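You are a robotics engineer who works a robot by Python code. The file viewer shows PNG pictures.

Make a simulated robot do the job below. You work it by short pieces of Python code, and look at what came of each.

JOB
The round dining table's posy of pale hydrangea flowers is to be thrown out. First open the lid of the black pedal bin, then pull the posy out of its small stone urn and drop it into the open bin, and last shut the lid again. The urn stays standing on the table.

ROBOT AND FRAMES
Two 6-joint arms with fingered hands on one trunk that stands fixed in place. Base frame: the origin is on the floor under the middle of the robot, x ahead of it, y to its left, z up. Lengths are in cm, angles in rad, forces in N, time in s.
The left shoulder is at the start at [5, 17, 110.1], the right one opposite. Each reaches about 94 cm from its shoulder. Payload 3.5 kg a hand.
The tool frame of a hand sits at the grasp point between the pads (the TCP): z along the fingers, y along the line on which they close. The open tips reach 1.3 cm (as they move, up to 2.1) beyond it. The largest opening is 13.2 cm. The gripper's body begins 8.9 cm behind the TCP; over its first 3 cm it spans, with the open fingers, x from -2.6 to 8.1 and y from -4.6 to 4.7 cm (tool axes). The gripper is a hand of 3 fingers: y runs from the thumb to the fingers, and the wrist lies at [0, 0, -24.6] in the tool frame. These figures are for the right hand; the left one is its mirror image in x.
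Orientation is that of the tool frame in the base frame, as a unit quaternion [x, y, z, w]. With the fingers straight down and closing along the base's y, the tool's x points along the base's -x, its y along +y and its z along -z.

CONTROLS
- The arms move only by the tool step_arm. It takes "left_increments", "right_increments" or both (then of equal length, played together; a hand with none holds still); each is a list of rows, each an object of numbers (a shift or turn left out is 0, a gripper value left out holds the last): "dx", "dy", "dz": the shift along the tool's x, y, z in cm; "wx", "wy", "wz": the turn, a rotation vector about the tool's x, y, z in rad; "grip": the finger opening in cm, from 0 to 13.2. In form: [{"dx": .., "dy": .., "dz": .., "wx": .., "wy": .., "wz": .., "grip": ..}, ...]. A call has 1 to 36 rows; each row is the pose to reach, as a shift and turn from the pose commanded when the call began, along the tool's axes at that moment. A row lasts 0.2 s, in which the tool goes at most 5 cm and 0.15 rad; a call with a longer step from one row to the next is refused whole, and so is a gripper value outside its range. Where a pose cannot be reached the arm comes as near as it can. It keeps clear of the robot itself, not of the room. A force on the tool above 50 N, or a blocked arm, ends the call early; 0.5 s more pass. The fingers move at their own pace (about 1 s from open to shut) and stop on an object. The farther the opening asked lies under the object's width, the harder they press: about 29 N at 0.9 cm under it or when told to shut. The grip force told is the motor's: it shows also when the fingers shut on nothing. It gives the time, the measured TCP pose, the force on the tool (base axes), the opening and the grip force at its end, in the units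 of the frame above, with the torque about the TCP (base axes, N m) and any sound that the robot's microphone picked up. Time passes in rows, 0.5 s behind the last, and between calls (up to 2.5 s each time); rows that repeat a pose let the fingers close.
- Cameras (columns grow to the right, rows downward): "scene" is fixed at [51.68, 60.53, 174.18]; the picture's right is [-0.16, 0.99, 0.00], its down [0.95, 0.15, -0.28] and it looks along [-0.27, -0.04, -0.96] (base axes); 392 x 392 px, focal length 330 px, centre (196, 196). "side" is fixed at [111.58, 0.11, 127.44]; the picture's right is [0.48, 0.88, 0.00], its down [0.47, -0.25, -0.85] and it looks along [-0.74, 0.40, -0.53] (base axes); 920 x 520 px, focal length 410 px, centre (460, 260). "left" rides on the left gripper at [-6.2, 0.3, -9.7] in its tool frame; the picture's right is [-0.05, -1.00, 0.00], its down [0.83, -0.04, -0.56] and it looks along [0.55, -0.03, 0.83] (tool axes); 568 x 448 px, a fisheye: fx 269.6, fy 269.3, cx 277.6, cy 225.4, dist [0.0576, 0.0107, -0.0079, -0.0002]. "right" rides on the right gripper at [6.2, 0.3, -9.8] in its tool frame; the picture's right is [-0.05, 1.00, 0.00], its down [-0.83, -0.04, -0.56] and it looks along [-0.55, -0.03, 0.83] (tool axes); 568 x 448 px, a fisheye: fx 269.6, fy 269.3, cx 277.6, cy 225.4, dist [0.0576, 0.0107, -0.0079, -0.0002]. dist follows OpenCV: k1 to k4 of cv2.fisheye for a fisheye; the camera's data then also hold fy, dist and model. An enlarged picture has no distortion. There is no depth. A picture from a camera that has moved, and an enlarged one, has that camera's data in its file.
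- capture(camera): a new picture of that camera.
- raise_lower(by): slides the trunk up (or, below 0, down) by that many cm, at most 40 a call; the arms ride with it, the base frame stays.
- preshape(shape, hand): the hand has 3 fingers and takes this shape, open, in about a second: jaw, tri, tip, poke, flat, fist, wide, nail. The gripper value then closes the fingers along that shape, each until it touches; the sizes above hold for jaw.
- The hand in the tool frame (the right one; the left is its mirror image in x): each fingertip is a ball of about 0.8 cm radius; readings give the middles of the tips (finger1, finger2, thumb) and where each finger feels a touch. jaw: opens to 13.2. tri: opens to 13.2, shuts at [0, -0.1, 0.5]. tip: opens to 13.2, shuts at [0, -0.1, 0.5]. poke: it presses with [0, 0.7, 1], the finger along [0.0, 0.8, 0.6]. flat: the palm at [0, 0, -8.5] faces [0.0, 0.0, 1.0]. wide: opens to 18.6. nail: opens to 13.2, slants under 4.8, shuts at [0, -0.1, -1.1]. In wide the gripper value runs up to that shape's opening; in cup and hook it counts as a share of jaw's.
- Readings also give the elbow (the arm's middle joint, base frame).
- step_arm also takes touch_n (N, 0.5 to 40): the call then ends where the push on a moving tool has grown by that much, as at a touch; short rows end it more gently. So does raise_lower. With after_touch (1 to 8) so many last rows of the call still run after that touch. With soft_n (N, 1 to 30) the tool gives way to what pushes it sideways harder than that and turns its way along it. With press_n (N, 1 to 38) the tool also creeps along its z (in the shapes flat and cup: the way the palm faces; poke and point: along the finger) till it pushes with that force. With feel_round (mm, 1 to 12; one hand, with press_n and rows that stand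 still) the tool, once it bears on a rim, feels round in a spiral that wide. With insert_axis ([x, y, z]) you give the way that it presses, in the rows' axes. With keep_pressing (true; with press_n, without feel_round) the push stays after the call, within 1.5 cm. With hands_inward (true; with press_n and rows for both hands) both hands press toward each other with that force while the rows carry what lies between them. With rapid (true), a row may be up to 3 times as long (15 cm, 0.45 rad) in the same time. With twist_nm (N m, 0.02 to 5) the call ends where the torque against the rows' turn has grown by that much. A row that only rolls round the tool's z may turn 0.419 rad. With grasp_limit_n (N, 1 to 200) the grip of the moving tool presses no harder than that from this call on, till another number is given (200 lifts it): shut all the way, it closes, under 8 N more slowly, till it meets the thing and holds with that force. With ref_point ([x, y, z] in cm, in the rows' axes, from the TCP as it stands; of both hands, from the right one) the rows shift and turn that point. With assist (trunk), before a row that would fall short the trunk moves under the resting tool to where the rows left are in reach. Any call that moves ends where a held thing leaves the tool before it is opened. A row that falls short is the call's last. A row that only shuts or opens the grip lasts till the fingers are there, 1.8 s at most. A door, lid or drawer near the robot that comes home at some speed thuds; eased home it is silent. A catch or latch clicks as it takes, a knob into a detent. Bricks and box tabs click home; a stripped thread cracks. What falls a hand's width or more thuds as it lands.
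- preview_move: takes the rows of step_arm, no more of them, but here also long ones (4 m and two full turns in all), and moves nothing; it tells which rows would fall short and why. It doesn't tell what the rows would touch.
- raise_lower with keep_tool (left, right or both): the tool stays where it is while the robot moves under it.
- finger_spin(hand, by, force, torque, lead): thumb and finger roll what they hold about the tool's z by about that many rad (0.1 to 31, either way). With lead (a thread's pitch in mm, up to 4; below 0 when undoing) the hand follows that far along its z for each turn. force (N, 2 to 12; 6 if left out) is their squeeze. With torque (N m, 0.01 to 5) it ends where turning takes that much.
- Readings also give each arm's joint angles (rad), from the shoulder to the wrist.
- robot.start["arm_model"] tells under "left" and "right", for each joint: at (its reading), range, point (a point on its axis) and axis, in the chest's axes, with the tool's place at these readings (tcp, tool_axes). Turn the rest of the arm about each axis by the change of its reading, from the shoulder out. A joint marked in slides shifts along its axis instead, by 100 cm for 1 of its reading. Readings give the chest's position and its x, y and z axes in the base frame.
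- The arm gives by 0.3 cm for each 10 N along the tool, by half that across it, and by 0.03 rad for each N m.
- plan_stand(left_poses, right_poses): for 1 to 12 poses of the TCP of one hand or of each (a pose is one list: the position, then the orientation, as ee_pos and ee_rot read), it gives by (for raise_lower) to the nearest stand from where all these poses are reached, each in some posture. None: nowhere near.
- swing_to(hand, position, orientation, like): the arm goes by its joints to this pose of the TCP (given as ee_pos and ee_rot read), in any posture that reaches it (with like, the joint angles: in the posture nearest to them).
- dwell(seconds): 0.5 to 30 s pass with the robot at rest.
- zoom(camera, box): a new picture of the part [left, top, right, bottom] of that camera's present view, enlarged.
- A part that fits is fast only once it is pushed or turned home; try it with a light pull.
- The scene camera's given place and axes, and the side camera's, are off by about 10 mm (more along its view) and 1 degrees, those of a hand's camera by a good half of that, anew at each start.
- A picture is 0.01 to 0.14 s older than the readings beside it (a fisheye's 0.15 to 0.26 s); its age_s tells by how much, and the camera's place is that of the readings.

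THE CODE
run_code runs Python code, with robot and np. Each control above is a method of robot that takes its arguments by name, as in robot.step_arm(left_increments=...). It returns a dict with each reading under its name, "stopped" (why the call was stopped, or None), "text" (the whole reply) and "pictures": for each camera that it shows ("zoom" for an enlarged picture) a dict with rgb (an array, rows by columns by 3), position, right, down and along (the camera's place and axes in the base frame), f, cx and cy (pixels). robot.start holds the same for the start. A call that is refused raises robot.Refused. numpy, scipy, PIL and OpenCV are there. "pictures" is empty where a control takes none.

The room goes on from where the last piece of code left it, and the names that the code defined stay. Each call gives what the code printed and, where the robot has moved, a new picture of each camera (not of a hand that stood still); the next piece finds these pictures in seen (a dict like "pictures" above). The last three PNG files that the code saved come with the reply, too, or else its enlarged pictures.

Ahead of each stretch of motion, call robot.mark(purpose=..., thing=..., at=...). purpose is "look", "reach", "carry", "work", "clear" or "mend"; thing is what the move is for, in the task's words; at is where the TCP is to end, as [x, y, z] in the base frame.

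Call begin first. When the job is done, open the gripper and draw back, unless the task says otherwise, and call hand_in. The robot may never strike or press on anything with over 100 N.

Request:
begin()

```text
The code runs in /workdir/runs/start0.
t: 0.0
left_ee_pos: [46.06, 48.6, 109.38]
left_ee_rot: [0.0, 1.0, 0.001, 0.0]
left_ft_force: [-0.4, 0.1, -0.1]
left_torque: [0.02, -0.03, 0.02]
left_gripper_width: 13.21
left_grip_force: 0.0
left_shape: jaw
left_fingertips: [[-1.22, 7.39, 0.52], [1.28, 7.44, 0.51], [-0.04, -7.52, 0.41]]
left_joint angles: [0.656, 2.007, 0.0, 0.152, 0.0, -2.007, 0.915]
left_elbow: [38.92, 43.25, 130.17]
right_ee_pos: [65.29, 12.33, 100.76]
right_ee_rot: [0.0, 1.0, 0.0, 0.0]
right_ft_force: [0.2, 0.0, 0.5]
right_torque: [0.0, 0.02, -0.01]
right_gripper_width: 13.19
right_grip_force: 0.1
right_shape: jaw
right_fingertips: [[1.22, 7.38, 0.53], [-1.15, 7.38, 0.52], [-0.01, -7.56, 0.41]]
right_joint angles: [-0.454, 1.796, 0.0, 0.267, 0.0, -1.796, -1.117]
right_elbow: [56.66, 8.0, 123.46]
trunk travel left (down, up): [-58.6, 12.4]
chest position: [0.06, 0.14, 110.16]
chest axes: [[1.0, 0.0, -0.0001], [0.0, 1.0, -0.0007], [0.0001, 0.0007, 1.0]]
at 0 s; pictures: scene, right, left, side
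```

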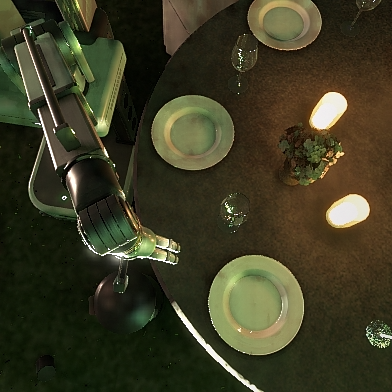

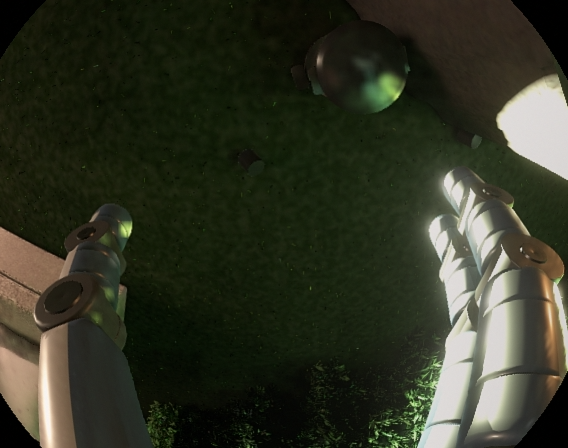

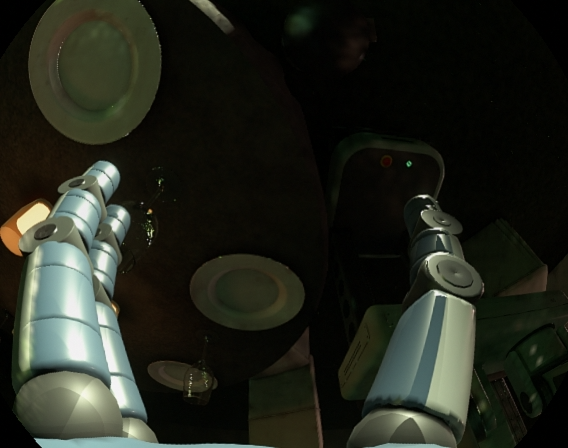

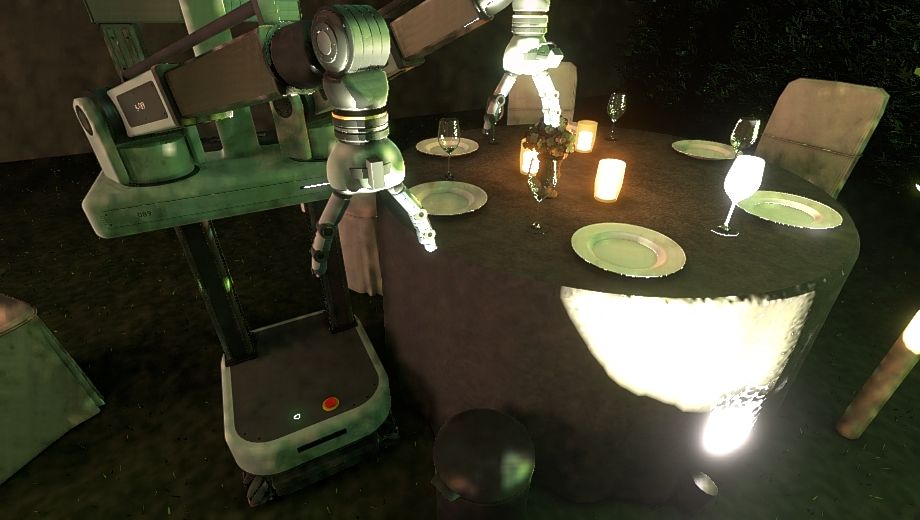

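```python
import numpy as np, cv2
from PIL import Image
print(robot.start.keys())
print(robot.start['arm_model'])
for k,v in robot.start['pictures'].items():
    print(k,{a:b for a,b in v.items() if a!='rgb'})
def save(p,name,gamma=1.0,scale=1):
    im=p['rgb'] if isinstance(p,dict) else p
    im=(255*(im/255.)**gamma).astype(np.uint8)
    if scale!=1: im=cv2.resize(im,None,fx=scale,fy=scale,interpolation=cv2.INTER_CUBIC)
    Image.fromarray(im).save(name)
Z={}
Z['bin_side']=robot.zoom(camera='side',box=[410,390,560,520])['pictures']['zoom']
Z['bin_scene']=robot.zoom(camera='scene',box=[75,250,175,350])['pictures']['zoom']
Z['bin_right']=robot.zoom(camera='right',box=[280,0,430,130])['pictures']['zoom']
for k in Z:
    print(k,Z[k]['rgb'].shape,{a:b for a,b in Z[k].items() if a!='rgb'})
    save(Z[k],k+'.png',0.55)
```

```text
dict_keys(['stopped', 'text', 't', 'left_ee_pos', 'left_ee_rot', 'left_ft_force', 'left_torque', 'left_gripper_width', 'left_grip_force', 'left_shape', 'left_fingertips', 'left_joint angles', 'left_elbow', 'right_ee_pos', 'right_ee_rot', 'right_ft_force', 'right_torque', 'right_gripper_width', 'right_grip_force', 'right_shape', 'right_fingertips', 'right_joint angles', 'right_elbow', 'trunk travel left (down, up)', 'chest position', 'chest axes', 'pictures', 'arm_model'])
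{'left': {'at': [0.65624, 2.00626, 0.0, 0.15149, 0.0, -2.00643, 0.91455], 'range': [[-1.8675, 1.8675], [0.66323, 2.40855], [0.0, 0.0], [0.0, 0.27925], [-2.86234, 2.86234], [-2.00713, 2.00713], [-3.00197, 3.00197]], 'point': [[4.99, 16.93, -12.92], [4.98, 16.92, 0.08], [26.53, 33.51, 12.75], [38.85, 42.99, 20.0], [38.85, 42.99, 20.0], [46.03, 48.52, 24.22], [46.03, 48.52, 17.72]], 'axis': [[-0.0001, -0.0007, 1.0], [0.6102, -0.7923, -0.0005], [0.0, 0.0, 0.0], [0.7183, 0.5529, 0.4224], [-0.7183, -0.5529, -0.4224], [0.6102, -0.7923, -0.0005], [-0.0001, -0.0007, 1.0]], 'slides': [False, False, False, True, False, False, False], 'tcp': [46.03, 48.53, -0.41], 'tool_axes': [[-1.0, 0.0, -0.0001], [0.0, 1.0, 0.0007], [0.0001, 0.0007, -1.0]]}, 'right': {'at': [-0.45309, 1.79664, 0.0, 0.26738, 0.0, -1.79664, -1.11788], 'range': [[-1.8675, 1.8675], [0.66323, 2.40855], [0.0, 0.0], [0.0, 0.27925], [-2.86234, 2.86234], [-2.00713, 2.00713], [-3.00197, 3.00197]], 'point': [[4.99, -17.07, -12.94], [4.98, -17.08, 0.06], [31.27, -4.29, 6.79], [56.46, 7.97, 13.24], [56.46, 7.97, 13.24], [65.22, 12.23, 15.49], [65.22, 12.24, 8.99]], 'axis': [[0.0001, 0.0007, -1.0], [0.4377, -0.8991, -0.0006], [0.0, 0.0, 0.0], [0.8763, 0.4264, 0.2244], [0.8763, 0.4264, 0.2244], [0.4377, -0.8991, -0.0005], [0.0001, 0.0007, -1.0]], 'slides': [False, False, False, True, False, False, False], 'tcp': [65.23, 12.25, -9.15], 'tool_axes': [[-1.0, 0.0, -0.0001], [0.0, 1.0, 0.0007], [0.0001, 0.0007, -1.0]]}}
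scene {'position': array([ 51.68,  60.53, 174.18]), 'right': array([-0.1602,  0.9871,  0.    ]), 'down': array([ 0.9483,  0.1539, -0.2777]), 'along': array([-0.2741, -0.0445, -0.9607]), 'f': 330.1, 'cx': 196.0, 'cy': 196.0, 'age_s': 0.016}
right {'position': array([ 58.95,  12.68, 110.52]), 'right': array([ 4.990e-02,  9.987e-01, -3.000e-04]), 'down': array([ 0.8312, -0.0414,  0.5544]), 'along': array([ 0.5537, -0.0279, -0.8323]), 'f': 269.6, 'cx': 277.6, 'cy': 225.4, 'fy': 269.3, 'dist': array([ 0.0576,  0.0107, -0.0079, -0.0002]), 'model': 'fisheye', 'age_s': 0.219}
left {'position': array([ 52.28,  49.07, 119.17]), 'right': array([ 5.140e-02, -9.987e-01, -6.000e-04]), 'down': array([-0.8305, -0.0431,  0.5554]), 'along': array([-0.5547, -0.0281, -0.8316]), 'f': 269.6, 'cx': 277.6, 'cy': 225.4, 'fy': 269.3, 'dist': array([ 0.0576,  0.0107, -0.0079, -0.0002]), 'model': 'fisheye', 'age_s': 0.196}
side {'position': array([1.1158e+02, 1.1000e-01, 1.2744e+02]), 'right': array([0.4776, 0.8786, 0.    ]), 'down': array([ 0.4674, -0.2541, -0.8467]), 'along': array([-0.7439,  0.4044, -0.532 ]), 'f': 409.9, 'cx': 460.0, 'cy': 260.0, 'age_s': 0.036}
bin_side (520, 920, 3) {'position': array([1.1158e+02, 1.1000e-01, 1.2744e+02]), 'right': array([0.4776, 0.8786, 0.    ]), 'down': array([ 0.4674, -0.2541, -0.8467]), 'along': array([-0.7439,  0.4044, -0.532 ]), 'f': 1639.6, 'cx': 360.0, 'cy': -520.0, 'age_s': 0.036}
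bin_scene (392, 392, 3) {'position': array([ 51.68,  60.53, 174.18]), 'right': array([-0.1602,  0.9871,  0.    ]), 'down': array([ 0.9483,  0.1539, -0.2777]), 'along': array([-0.2741, -0.0445, -0.9607]), 'f': 1293.8, 'cx': 474.3, 'cy': -211.7, 'age_s': 0.016}
bin_right (568, 568, 3) {'position': array([ 58.95,  12.68, 110.52]), 'right': array([ 4.990e-02,  9.987e-01, -3.000e-04]), 'down': array([ 0.8312, -0.0414,  0.5544]), 'along': array([ 0.5537, -0.0279, -0.8323]), 'f': 702.4, 'cx': 1.7, 'cy': 825.6, 'age_s': 0.219}
at 0 s; pictures: bin_side.png, bin_scene.png, bin_right.png
```

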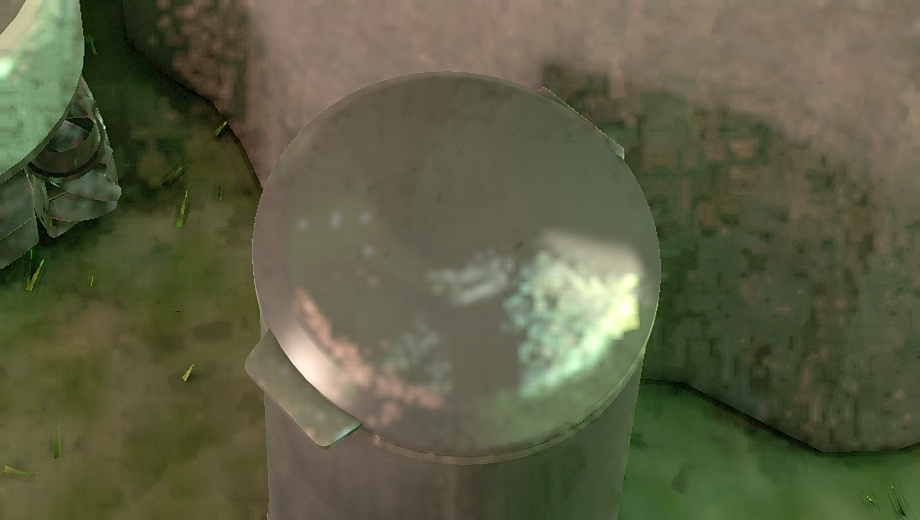

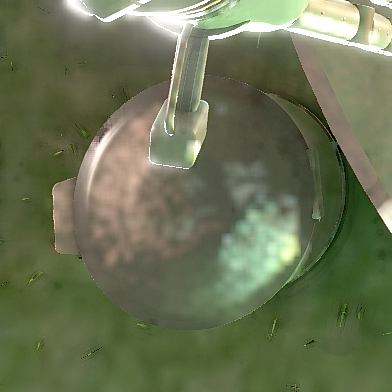

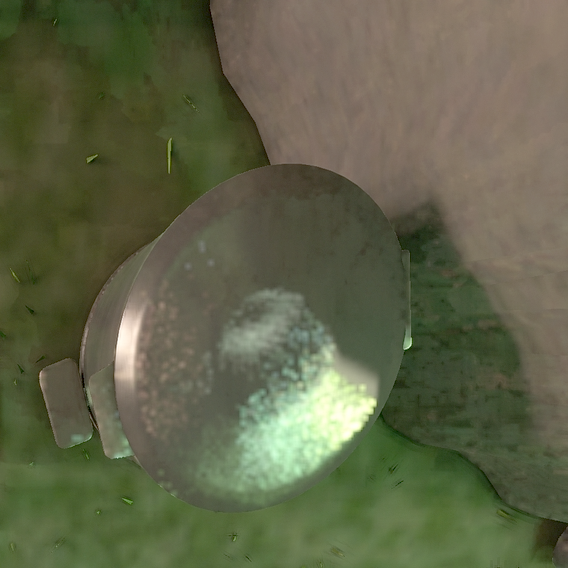

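```python
def ray(p,u,v):
    if p.get('model')=='fisheye':
        K=np.array([[p['f'],0,p['cx']],[0,p['fy'],p['cy']],[0,0,1.]])
        xy=cv2.fisheye.undistortPoints(np.array([[[u,v]]],float),K,np.array(p['dist']))[0,0]
    else:
        xy=[(u-p['cx'])/p['f'],(v-p['cy'])/p['f']]
    d=xy[0]*np.array(p['right'])+xy[1]*np.array(p['down'])+np.array(p['along'])
    return np.array(p['position'],float),d/np.linalg.norm(d)
def tri(*obs):
    A=np.zeros((3,3));b=np.zeros(3);R=[]
    for p,u,v in obs:
        o,d=ray(p,u,v);M=np.eye(3)-np.outer(d,d);A+=M;b+=M@o;R.append((o,M))
    x=np.linalg.solve(A,b)
    return x.round(2),[round(float(np.linalg.norm(M@(x-o))),2) for o,M in R]
def onz(p,u,v,z):
    o,d=ray(p,u,v);return (o+d*(z-o[2])/d[2]).round(2)
def proj(p,X):
    X=np.atleast_2d(X)-np.array(p['position'])
    c=np.stack([X@p['right'],X@p['down'],X@p['along']],1)
    if p.get('model')=='fisheye':
        r=np.hypot(c[:,0],c[:,1]);th=np.arctan2(r,c[:,2]);k=p['dist']
        td=th*(1+k[0]*th**2+k[1]*th**4+k[2]*th**6+k[3]*th**8)
        return np.stack([p['cx']+p['f']*td*c[:,0]/r,p['cy']+p['fy']*td*c[:,1]/r],1)
    return np.stack([p['cx']+p['f']*c[:,0]/c[:,2],p['cy']+p['f']*c[:,1]/c[:,2]],1)
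s,c,r=Z['bin_side'],Z['bin_scene'],Z['bin_right']
print('tab -x corner',tri((s,245,367),(c,53,184),(r,88,378)))
print('tab +x corner',tri((s,325,447),(c,55,252),(r,106,459)))
print('hinge +x',tri((s,624,152),(c,319,219),(r,411,347)))
print('hinge -x',tri((s,545,88),(c,316,148),(r,409,251)))
print('center',tri((s,457,265),(c,194,203),(r,260,338)))
print('pedal', onz(r,40,372,3),onz(r,58,447,3))
Z['posy_side']=robot.zoom(camera='side',box=[490,100,640,240])['pictures']['zoom']
Z['posy_scene']=robot.zoom(camera='scene',box=[260,105,360,205])['pictures']['zoom']
Z['table_scene']=robot.zoom(camera='scene',box=[200,70,392,262])['pictures']['zoom']
save(Z['posy_side'],'a.png',0.7);save(Z['posy_scene'],'b.png',0.7,2);save(Z['table_scene'],'c.png',0.7,2)
```

```text
tab -x corner (array([61.26, 19.32, 34.61]), [1.01, 1.39, 1.18])
tab +x corner (array([67.72, 21.19, 35.1 ]), [0.94, 1.33, 1.06])
hinge +x (array([60.38, 46.96, 35.61]), [1.39, 1.32, 1.65])
hinge -x (array([53.66, 45.3 , 35.2 ]), [1.37, 1.39, 1.54])
center (array([60.24, 34.14, 33.35]), [1.75, 1.62, 2.41])
pedal [60.72 17.49  3.  ] [69.38 19.76  3.  ]
at 0 s; pictures: a.png, b.png, c.png
```

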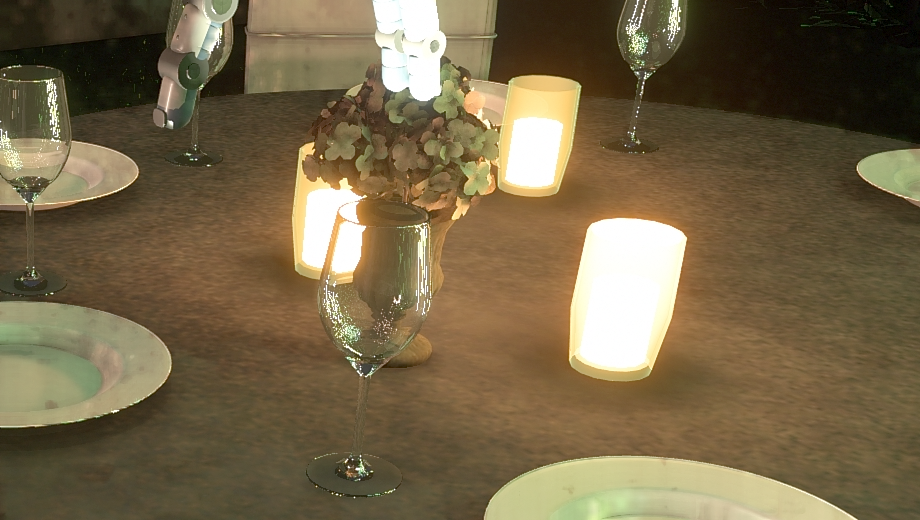

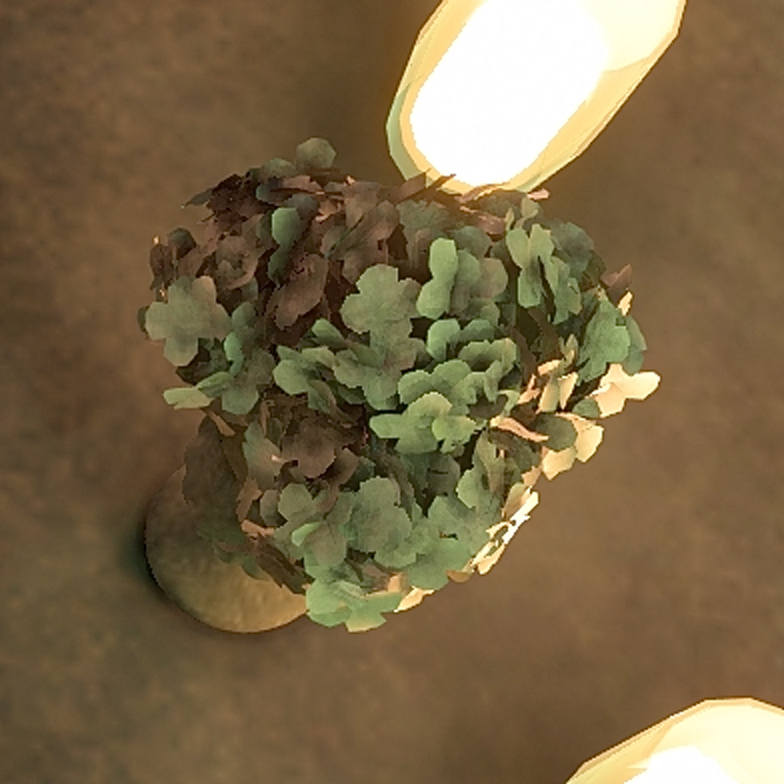

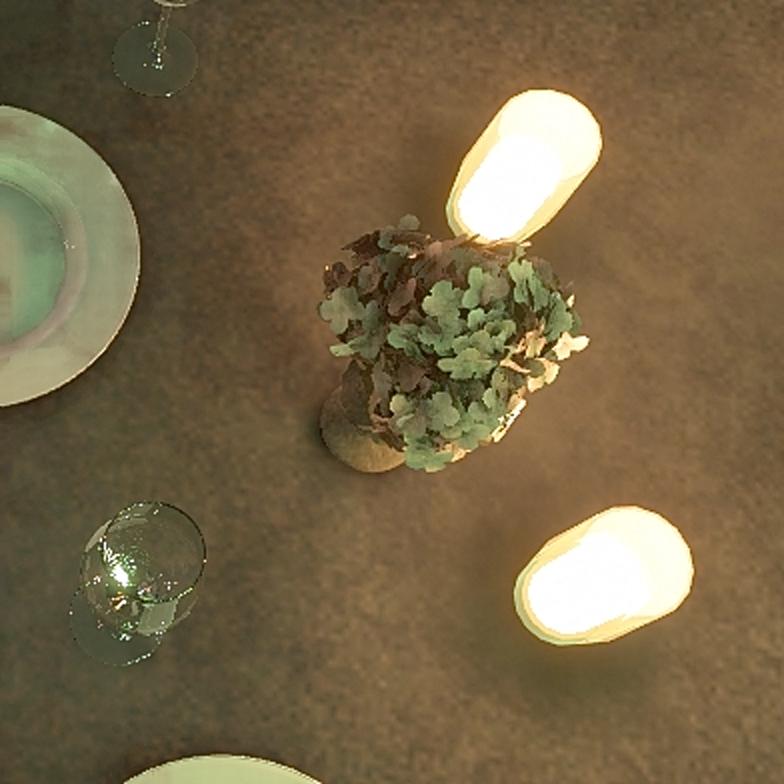

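```python
Z['posy_side2']=robot.zoom(camera='side',box=[470,110,623,197])['pictures']['zoom']
Z['tips_side']=robot.zoom(camera='side',box=[295,200,448,287])['pictures']['zoom']
Z['tips_scene']=robot.zoom(camera='scene',box=[125,215,191,281])['pictures']['zoom']
save(Z['posy_side2'],'a.png',0.6);save(Z['tips_side'],'b.png',0.9);save(Z['tips_scene'],'c.png',0.9,2)
from scipy.spatial.transform import Rotation as Rot
st=robot.start
for h in ['left','right']:
    R=Rot.from_quat(st[h+'_ee_rot']).as_matrix()
    tips=np.array(st[h+'_ee_pos'])+np.array(st[h+'_fingertips'])@R.T
    print(h,tips)
    for k in ['posy_side2','tips_side','tips_scene']:
        print(k,proj(Z[k],tips).round(1))
```

```text
left [[ 47.28        55.99102522 108.87478103]
 [ 44.78        56.04100512 108.88488101]
 [ 46.1         41.08083504 108.95496084]]
posy_side2 [[504.   26.1]
 [456.9  10.5]
 [ 97.1  69.3]]
tips_side [[1550.  -511.9]
 [1502.9 -527.5]
 [1143.1 -468.7]]
tips_scene [[ 306.3  292.5]
 [ 321.1  216.8]
 [-129.9  183.3]]
right [[ 64.07  19.71 100.23]
 [ 66.44  19.71 100.24]
 [ 65.3    4.77 100.35]]
posy_side2 [[-289.1  720.6]
 [-246.9  763.2]
 [-926.8  902.5]]
tips_side [[756.9 182.6]
 [799.1 225.2]
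 [119.2 364.5]]
tips_scene [[ -771.4   621. ]
 [ -793.7   692. ]
 [-1188.2   586. ]]
at 0 s; pictures: a.png, b.png, c.png
```

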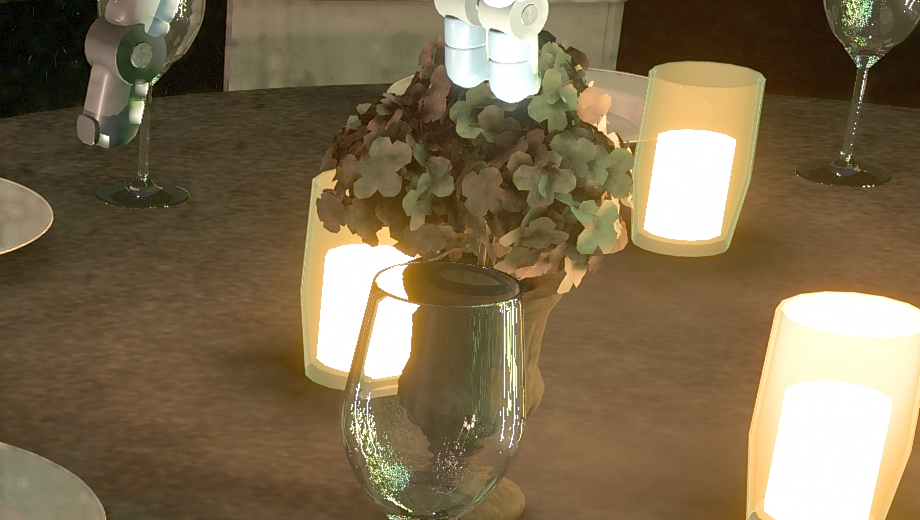

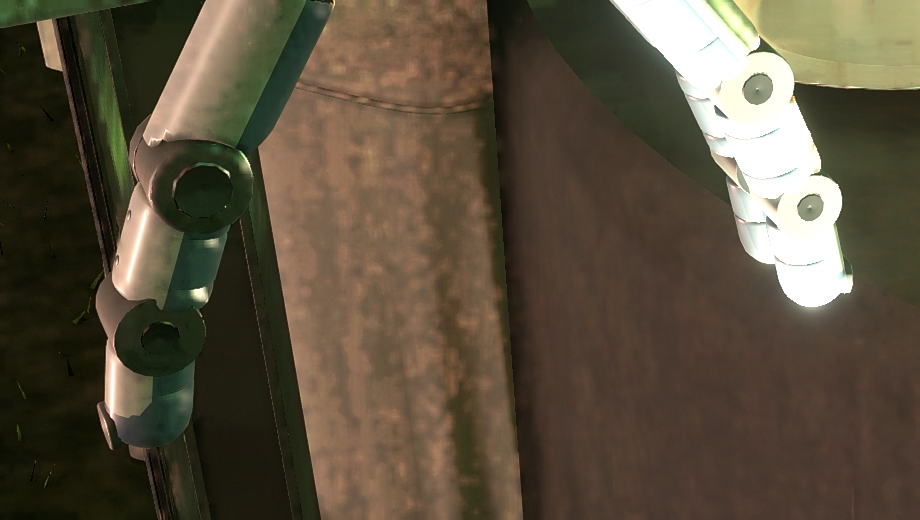

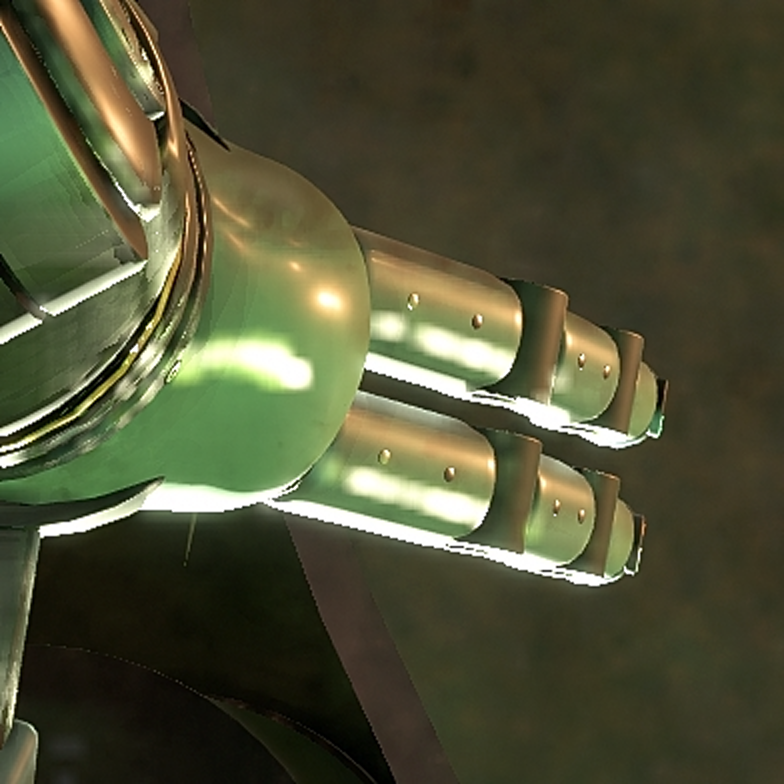

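```python
Z['left_bin']=robot.zoom(camera='left',box=[265,0,415,150])['pictures']['zoom']
Z['left_tab']=robot.zoom(camera='left',box=[0,130,260,390])['pictures']['zoom']
Z['side_tab']=robot.zoom(camera='side',box=[400,105,720,285])['pictures']['zoom']
save(Z['left_bin'],'a.png',0.45,1.5);save(Z['left_tab'],'b.png',0.55,1.5);save(Z['side_tab'],'c.png',0.7)
```

```text
at 0 s; pictures: a.png, b.png, c.png
```

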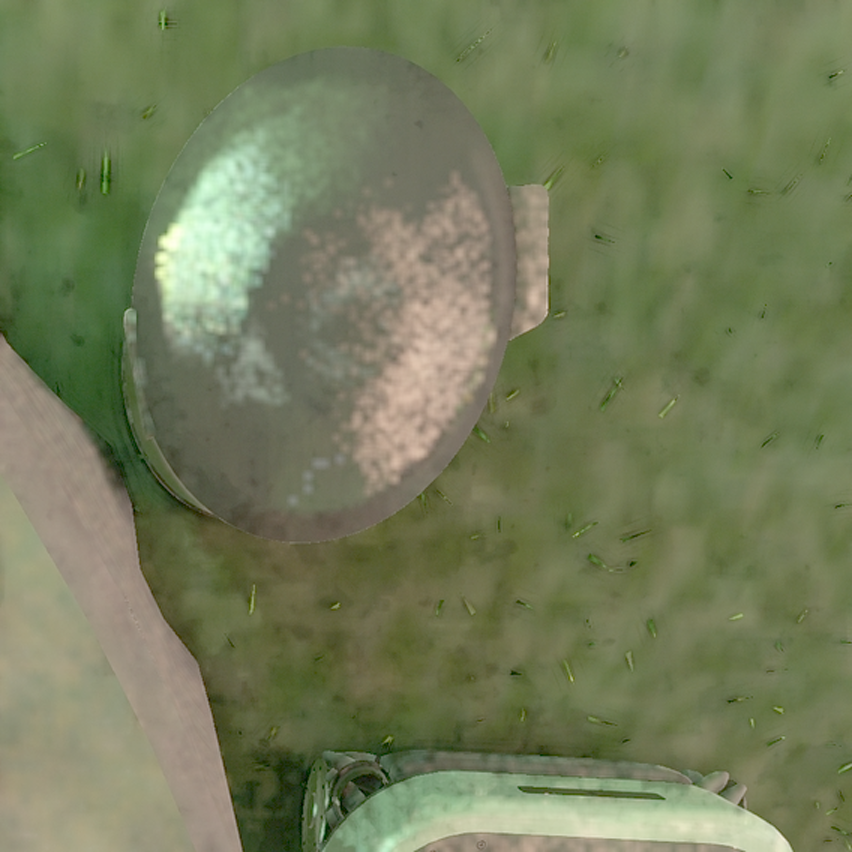

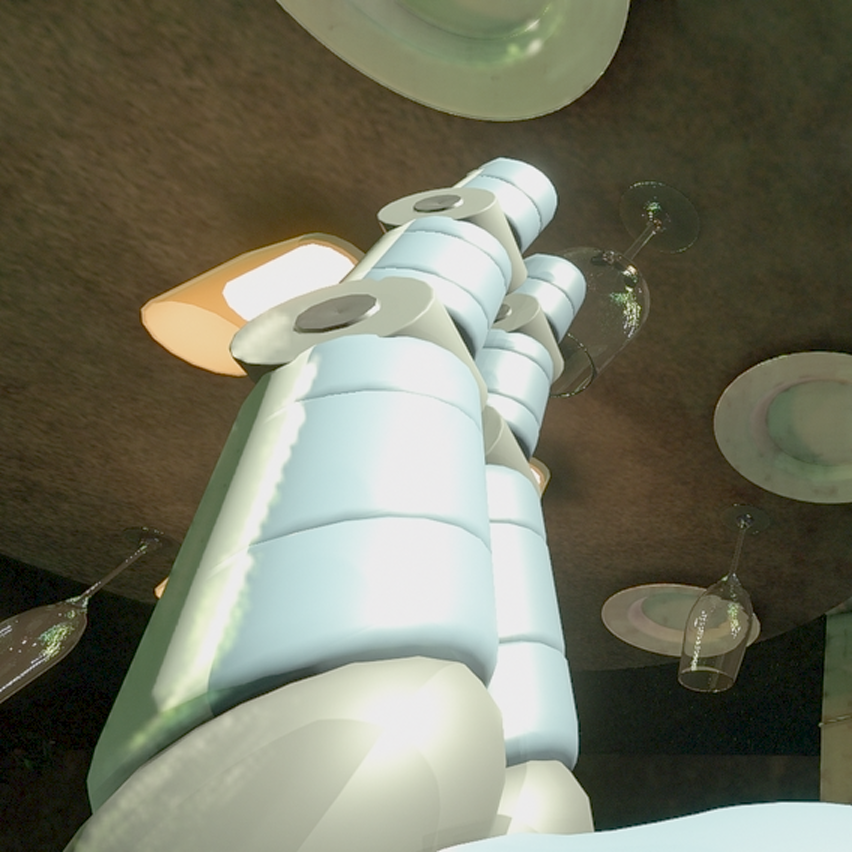

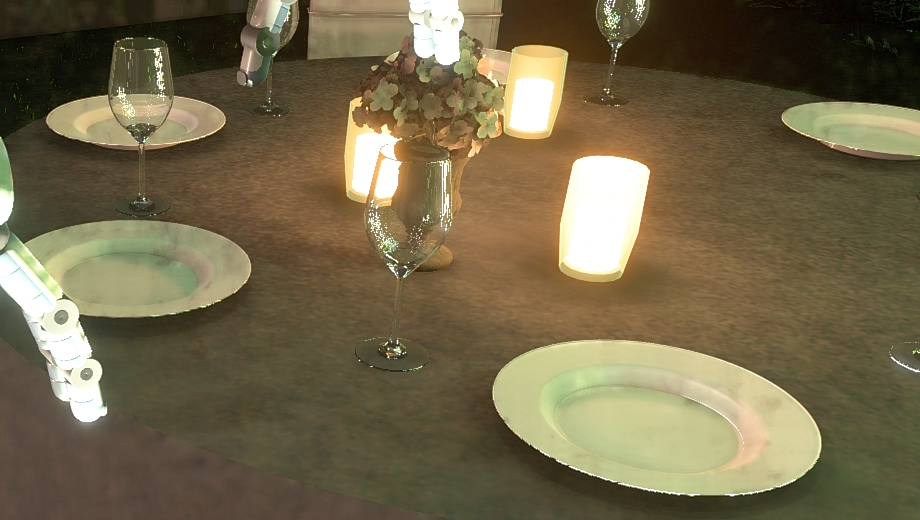

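```python
P0=robot.start['pictures']
save(P0['scene'],'a.png',0.55,2.5);save(P0['side'],'b.png',0.55,1.5);save(P0['right'],'c.png',0.5,1.5)
```

```text
at 0 s; pictures: a.png, b.png, c.png
```

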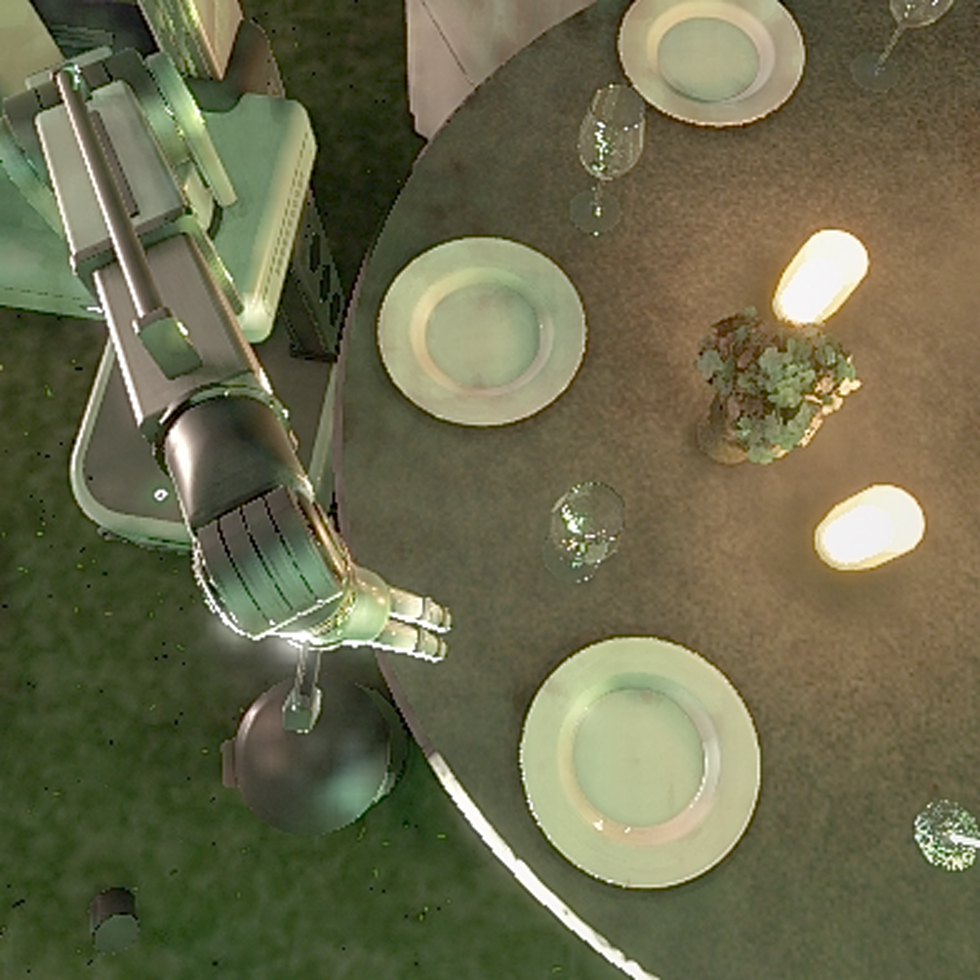

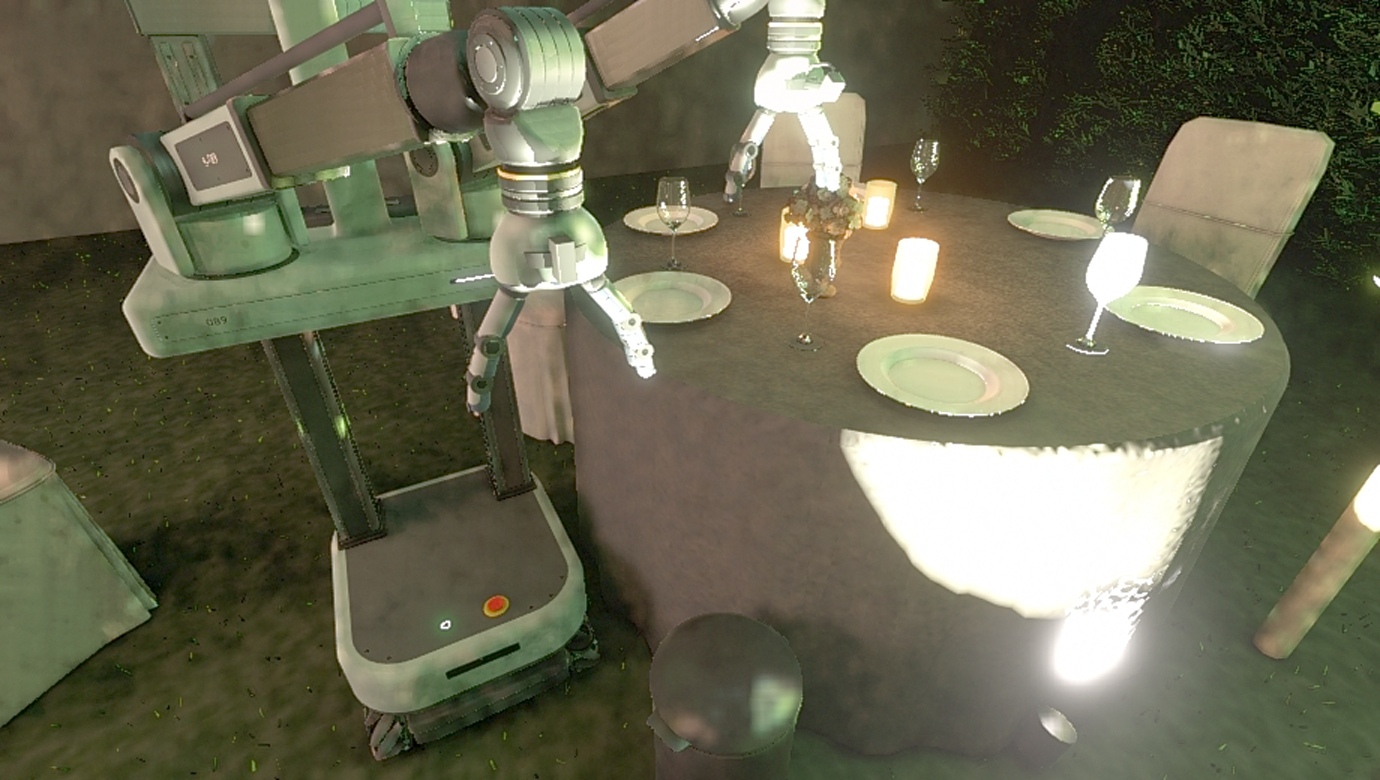

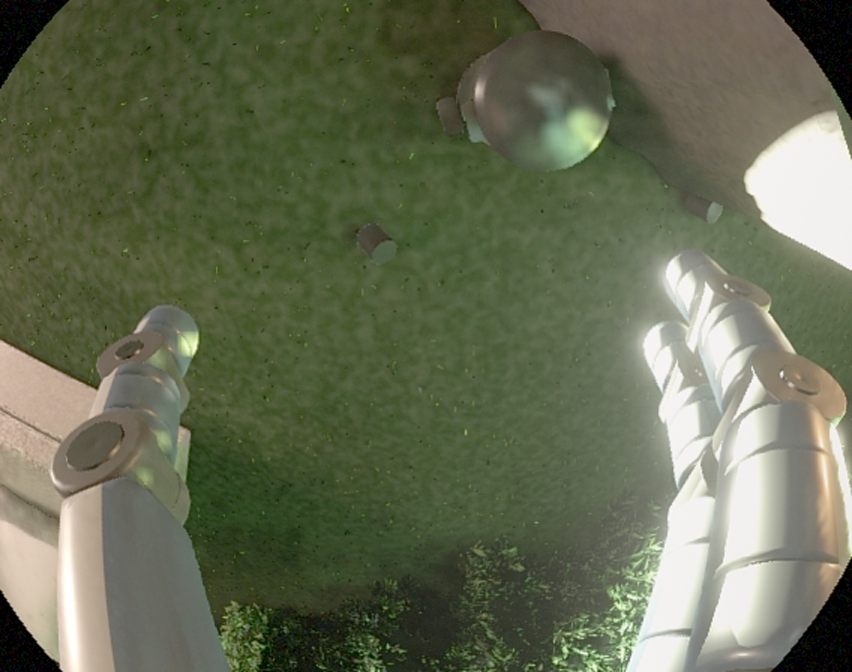

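```python
from scipy.optimize import least_squares
cams=['scene','side','right','left']
def corr(p,cam,par):
    # par: rotvec (cam axes), trans (cam axes)
    q=dict(p);B=np.stack([p['right'],p['down'],p['along']],1)
    B2=B@Rot.from_rotvec(par[:3]).as_matrix()
    q['right'],q['down'],q['along']=B2.T
    q['position']=np.array(p['position'])+B@par[3:]
    return q
def tipsof(st,h):
    R=Rot.from_quat(st[h+'_ee_rot']).as_matrix()
    return np.array(st[h+'_ee_pos'])+np.array(st[h+'_fingertips'])@R.T
TL,TR=tipsof(st,'left'),tipsof(st,'right')
# obs: (cam, pic, name or xyz, u, v, sigma px)
OBS=[('side',Z['posy_side2'],TL[0],513,79,4),('side',Z['posy_side2'],TL[1],466,64,4),('side',Z['posy_side2'],TL[2],110,122,6),
('side',Z['tips_side'],TR[1],809,273,6),('side',Z['tips_side'],TR[0],768,232,6),('side',Z['tips_side'],TR[2],148,408,9),
('scene',Z['tips_scene'],TL[0],299,270,6),('scene',Z['tips_scene'],TL[1],311,202,6),
('right',P0['right'],TR[0],461,186,4),('right',P0['right'],TR[1],445,231,4),('right',P0['right'],TR[2],111,224,4),
('left',P0['left'],TL[0],103,177,4),('left',P0['left'],TL[1],115,220,4),('left',P0['left'],TL[2],422,213,4),
('side',s,'tabA',245,366,3),('scene',c,'tabA',52,184,2),('right',r,'tabA',88,378,3),('left',Z['left_bin'],'tabA',548/1.5,321/1.5,3),
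('side',s,'tabB',325,448,3),('scene',c,'tabB',54,253,2),('right',r,'tabB',106,460,2),('left',Z['left_bin'],'tabB',548/1.5,184/1.5,2),
('side',s,'hinB',624,150,3),('scene',c,'hinB',320,219,2),('right',r,'hinB',412,347,2),('left',Z['left_bin'],'hinB',125/1.5,310/1.5,2),
('side',s,'hinA',546,87,3),('right',r,'hinA',410,251,2),
('side',Z['side_tab'],'gA',391,353,1.5),('scene',Z['table_scene'],'gA',58,309,1.5),('left',Z['left_tab'],'gA',660/1.5,216/1.5,1.5),
('side',Z['side_tab'],'gB',142,206,1.5),('scene',Z['table_scene'],'gB',77.5,29,1),('left',Z['left_tab'],'gB',748/1.5,519/1.5,1.5),
('side',P0['side'],'led',297,416,.7),('scene',P0['scene'],'led',64,197.7,.7),('left',P0['left'],'led',409,163,.7),
('scene',P0['scene'],'lamp',46.5,373.5,1),('right',P0['right'],'lamp',256,168,1),
('side',P0['side'],'lamp2',705.5,484,1),('right',P0['right'],'lamp2',476,141.5,1),
]
def ba(OBS):
    names=sorted({o[2] for o in OBS if isinstance(o[2],str)})
    x0=np.concatenate([np.zeros(24)]+[tri(*[(o[1],o[3],o[4]) for o in OBS if isinstance(o[2],str) and o[2]==n])[0] for n in names])
    def res(x):
        out=[]
        for cam,p,n,u,v,sg in OBS:
            i=cams.index(cam);X=x[24+3*names.index(n):][:3] if isinstance(n,str) else n
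            out+=list((proj(corr(p,cam,x[6*i:6*i+6]),X)[0]-[u,v])/sg)
        for i in range(4):
            k=1 if i<2 else .55
            out+=list(x[6*i:6*i+3]/(0.012*k))+list(x[6*i+3:6*i+6]/(np.array([.7,.7,1.2])*k))
        return np.array(out)
    sol=least_squares(res,x0,loss='soft_l1')
    C={cam:sol.x[6*i:6*i+6] for i,cam in enumerate(cams)}
    pts={n:sol.x[24+3*i:27+3*i].round(2) for i,n in enumerate(names)}
    return C,pts,sol.fun
C,pts,f=ba(OBS)
np.set_printoptions(suppress=True,precision=3,linewidth=150)
for k in C: print(k,np.degrees(C[k][:3]),C[k][3:])
for k in pts: print(k,pts[k])
print(f.round(1))
```

```text
scene [-0.493  0.503 -0.059] [-0.251  0.129  0.2  ]
side [ 0.605 -0.177 -0.39 ] [-0.048 -0.505 -0.603]
right [-0.011 -0.102 -0.233] [-0.204 -0.034  1.552]
left [-0.061  0.528  0.16 ] [0.636 0.38  0.298]
gA [30.89 67.84 75.67]
gB [-16.86  64.61  75.85]
hinA [54.19 45.33 36.34]
hinB [60.65 47.14 36.43]
lamp [98.19  1.76 10.48]
lamp2 [86.23 95.02 10.84]
led [21.62 -4.56 27.54]
tabA [61.7  19.63 35.97]
tabB [68.09 21.51 36.22]
[-0.   0.2  0.1 -0.  -0.  -0.   0.4  0.   0.3 -0.3 -0.9  0.1 -0.5  0.4 -0.  -0.9 -0.3 -0.3  0.1  0.2  0.   0.2  0.3 -0.1  0.2  0.6 -0.1 -0.1 -0.6
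 -0.2  0.2  0.1 -0.1  0.4 -0.6 -0.2 -0.6  0.1  0.1  0.1  0.5 -0.2  0.  -0.2  0.5 -0.2 -0.1 -0.1 -0.4 -0.2 -0.1 -0.1  0.  -0.  -0.  -0.   0.  -0.1
  0.4  0.4  0.5  0.3 -0.3 -0.1 -0.1  0.  -0.8 -0.2  0.7  0.4 -0.1 -0.2  0.7  0.6  0.  -0.  -0.   0.   0.  -0.  -0.1 -0.  -0.7  0.7 -0.1 -0.4  0.2
  0.2  0.9 -0.3 -0.6 -0.1 -0.7 -0.5 -0.  -0.3 -0.6 -0.5 -0.1  2.4 -0.2  1.4  0.4  1.7  1.   0.5]
at 0 s; pictures: none, as the robot has not moved
```

```python
def cc(p,cam): return corr(p,cam,C[cam])
lidobs=[('side',s,[(450,71),(252,255),(661,272),(470,462),(330,105),(590,430),(620,160)]),
('scene',c,[(74,205),(195,330),(110,292),(280,288),(240,84),(110,118),(314,200)]),
('right',r,[(290,164),(115,365),(228,512),(404,290),(160,235),(350,455),(370,200)]),
('left',Z['left_bin'],np.array([(345,46),(514,262),(298,543),(133,300),(200,122),(450,462),(470,112)])/1.5)]
def res(x):
    out=[]
    for cam,p,uv in lidobs:
        for u,v in uv:
            X=onz(cc(p,cam),u,v,x[2]);out.append(np.hypot(*(X[:2]-x[:2]))-x[3])
    return out
sol=least_squares(res,[61,33,36,11],diff_step=1e-2);print(sol.x,np.round(sol.fun,2))
# posy
ps,pc=cc(Z['posy_side2'],'side'),cc(Z['posy_scene'],'scene')
print('urn foot',onz(pc,232/2,545/2,76.5),onz(cc(Z['posy_side'],'side'),397,350,76.5))
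print('flower left',tri((ps,382,166),(pc,186/2,318/2)))
print('flower right',tri((ps,597,228),(pc,345/2,600/2)))
print('flower orange',tri((ps,594,104),(pc,625/2,388/2)))
print('glass top',tri((ps,448,284),(cc(Z['table_scene'],'scene'),154/2,552/2)))
print('candle1 base',onz(cc(Z['table_scene'],'scene'),563/2,600/2,75.7),'top',tri((cc(Z['posy_side'],'side'),637,233),(cc(Z['table_scene'],'scene'),636/2,562/2)))
print('candle2 base',onz(cc(Z['table_scene'],'scene'),492/2,207/2,75.7))
sc=cc(P0['scene'],'scene')
edge=np.array([onz(sc,u/2.5,v/2.5,75.7) for u,v in [(597,0),(430,145),(385,235),(342,420),(352,545),(392,670),(437,752),(520,862),(660,978)]]);print(edge)
sol2=least_squares(lambda x:np.hypot(*(edge[:,:2]-x[:2]).T)-x[2],[10,120,80]);print(sol2.x,sol2.fun)
print('deck corner', onz(sc,268/2.5,325/2.5,97),onz(sc,310/2.5,110/2.5,97))
```

```text
[60.876 34.265 35.735 12.444] [ 0.43 -0.01  0.01  0.39  0.35  0.64  0.   -0.14 -0.1  -0.56 -0.17 -0.3  -0.15 -0.41  0.04 -0.19 -0.07 -0.18  0.08  0.18 -0.01  0.02 -0.07  0.07
 -0.08  0.06  0.12  0.04]
urn foot [13.12 84.62 76.5 ] [14.78 84.82 76.5 ]
flower left (array([12.96, 77.86, 95.27]), [0.13, 0.13])
flower right (array([21.42, 84.46, 93.47]), [0.36, 0.36])
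flower orange (array([13.57, 91.36, 96.89]), [0.33, 0.33])
glass top (array([30.78, 68.  , 95.66]), [0.09, 0.09])
candle1 base [ 24.09 100.52  75.7 ] top (array([ 24.25, 100.61,  87.44]), [0.3, 0.3])
candle2 base [-7.71 93.38 75.7 ]
[[-52.63  60.46  75.7 ]
 [-23.62  40.53  75.7 ]
 [ -8.53  37.08  75.7 ]
 [ 18.46  36.85  75.7 ]
 [ 34.04  41.37  75.7 ]
 [ 47.83  48.97  75.7 ]
 [ 55.97  55.74  75.7 ]
 [ 65.87  66.76  75.7 ]
 [ 74.76  83.15  75.7 ]]
[  4.1   112.002  76.516] [ 0.131  0.143 -0.537 -0.004  0.2    0.2    0.008  0.05  -0.192]
deck corner [16.78 32.34 97.  ] [-9.56 30.89 97.  ]
at 0 s; pictures: none, as the robot has not moved
```

```python
Z['deck_scene']=robot.zoom(camera='scene',box=[50,20,190,160])['pictures']['zoom']
Z['deck_left']=robot.zoom(camera='left',box=[270,260,440,430])['pictures']['zoom']
Z['deck_side']=robot.zoom(camera='side',box=[60,70,420,274])['pictures']['zoom']
save(Z['deck_scene'],'a.png',0.6,2);save(Z['deck_left'],'b.png',0.5,1.5);save(Z['deck_side'],'c.png',0.6)
```

```text
at 0 s; pictures: a.png, b.png, c.png
```

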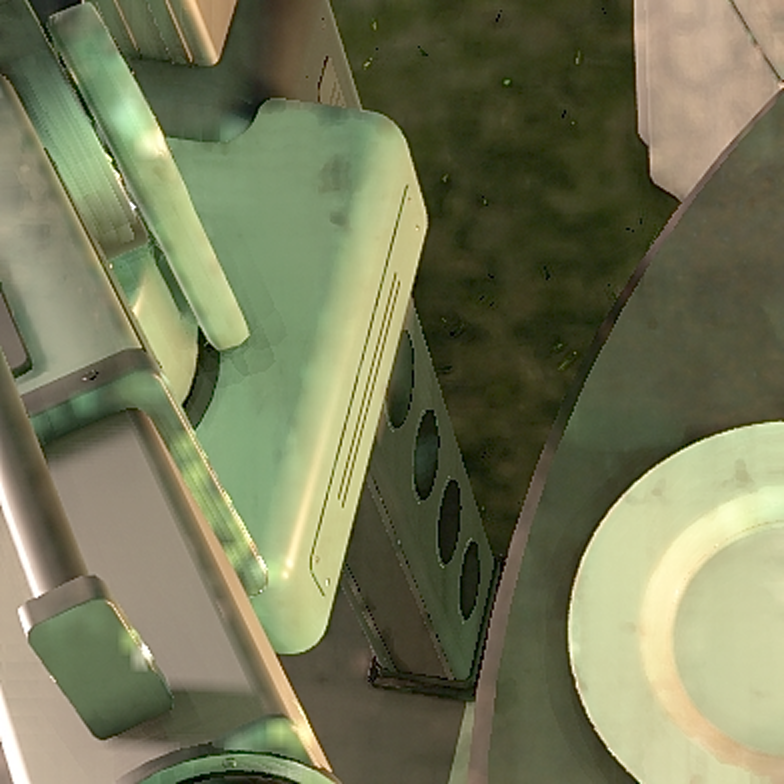

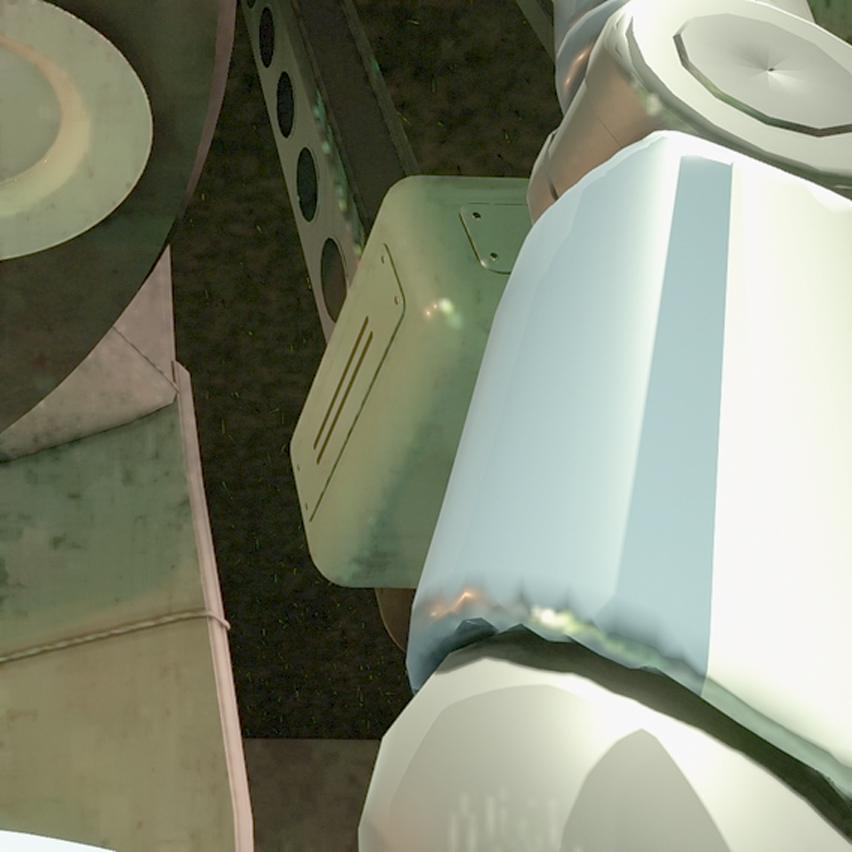

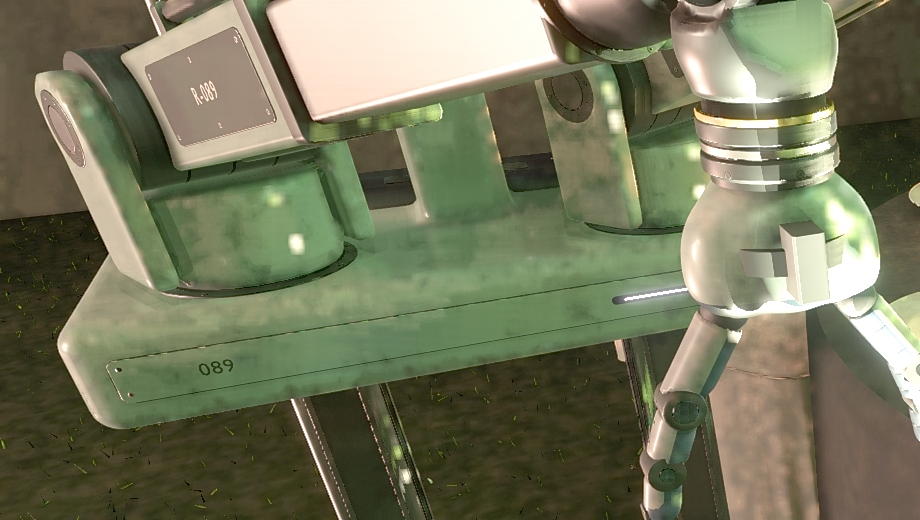

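```python
ds,dl=cc(Z['deck_scene'],'scene'),cc(Z['deck_left'],'left')
print(tri((ds,328/2,582/2),(dl,383/1.5,260/1.5)),tri((ds,318/2,560/2),(dl,397/1.5,301/1.5)),tri((ds,409/2,198/2),(dl,306/1.5,507/1.5)))
Z['urn_side']=robot.zoom(camera='side',box=[505,150,600,204])['pictures']['zoom']
print(Z['urn_side']['f'])
save(Z['urn_side'],'a.png',0.5,1.5)
us=cc(Z['urn_side'],'side')
for z in range(76,106,2): print(z,proj(us,[13.4,84.7,z])[0]*1.5,proj(ps,[13.4,84.7,z])[0])
```

```text
(array([12.73, 30.48, 92.13]), [0.03, 0.03]) (array([12.66, 30.47, 94.18]), [0.06, 0.06]) (array([-8.06, 30.36, 94.1 ]), [0.01, 0.01])
3947.3
76 [580.861 639.518] [450.677 503.74 ]
78 [590.782 556.987] [454.782 469.589]
80 [600.858 473.16 ] [458.952 434.903]
82 [611.094 388.007] [463.187 399.668]
84 [621.493 301.495] [467.49  363.871]
86 [632.059 213.593] [471.862 327.498]
88 [642.796 124.266] [476.305 290.536]
90 [653.709  33.48 ] [480.821 252.97 ]
92 [664.802 -58.802] [485.411 214.785]
94 [ 676.079 -152.617] [490.077 175.966]
96 [ 687.544 -248.003] [494.821 136.496]
98 [ 699.204 -345.001] [499.646  96.36 ]
100 [ 711.062 -443.651] [504.552  55.54 ]
102 [ 723.124 -543.995] [509.543  14.019]
104 [ 735.394 -646.079] [514.621 -28.221]
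at 0 s; pictures: a.png
```

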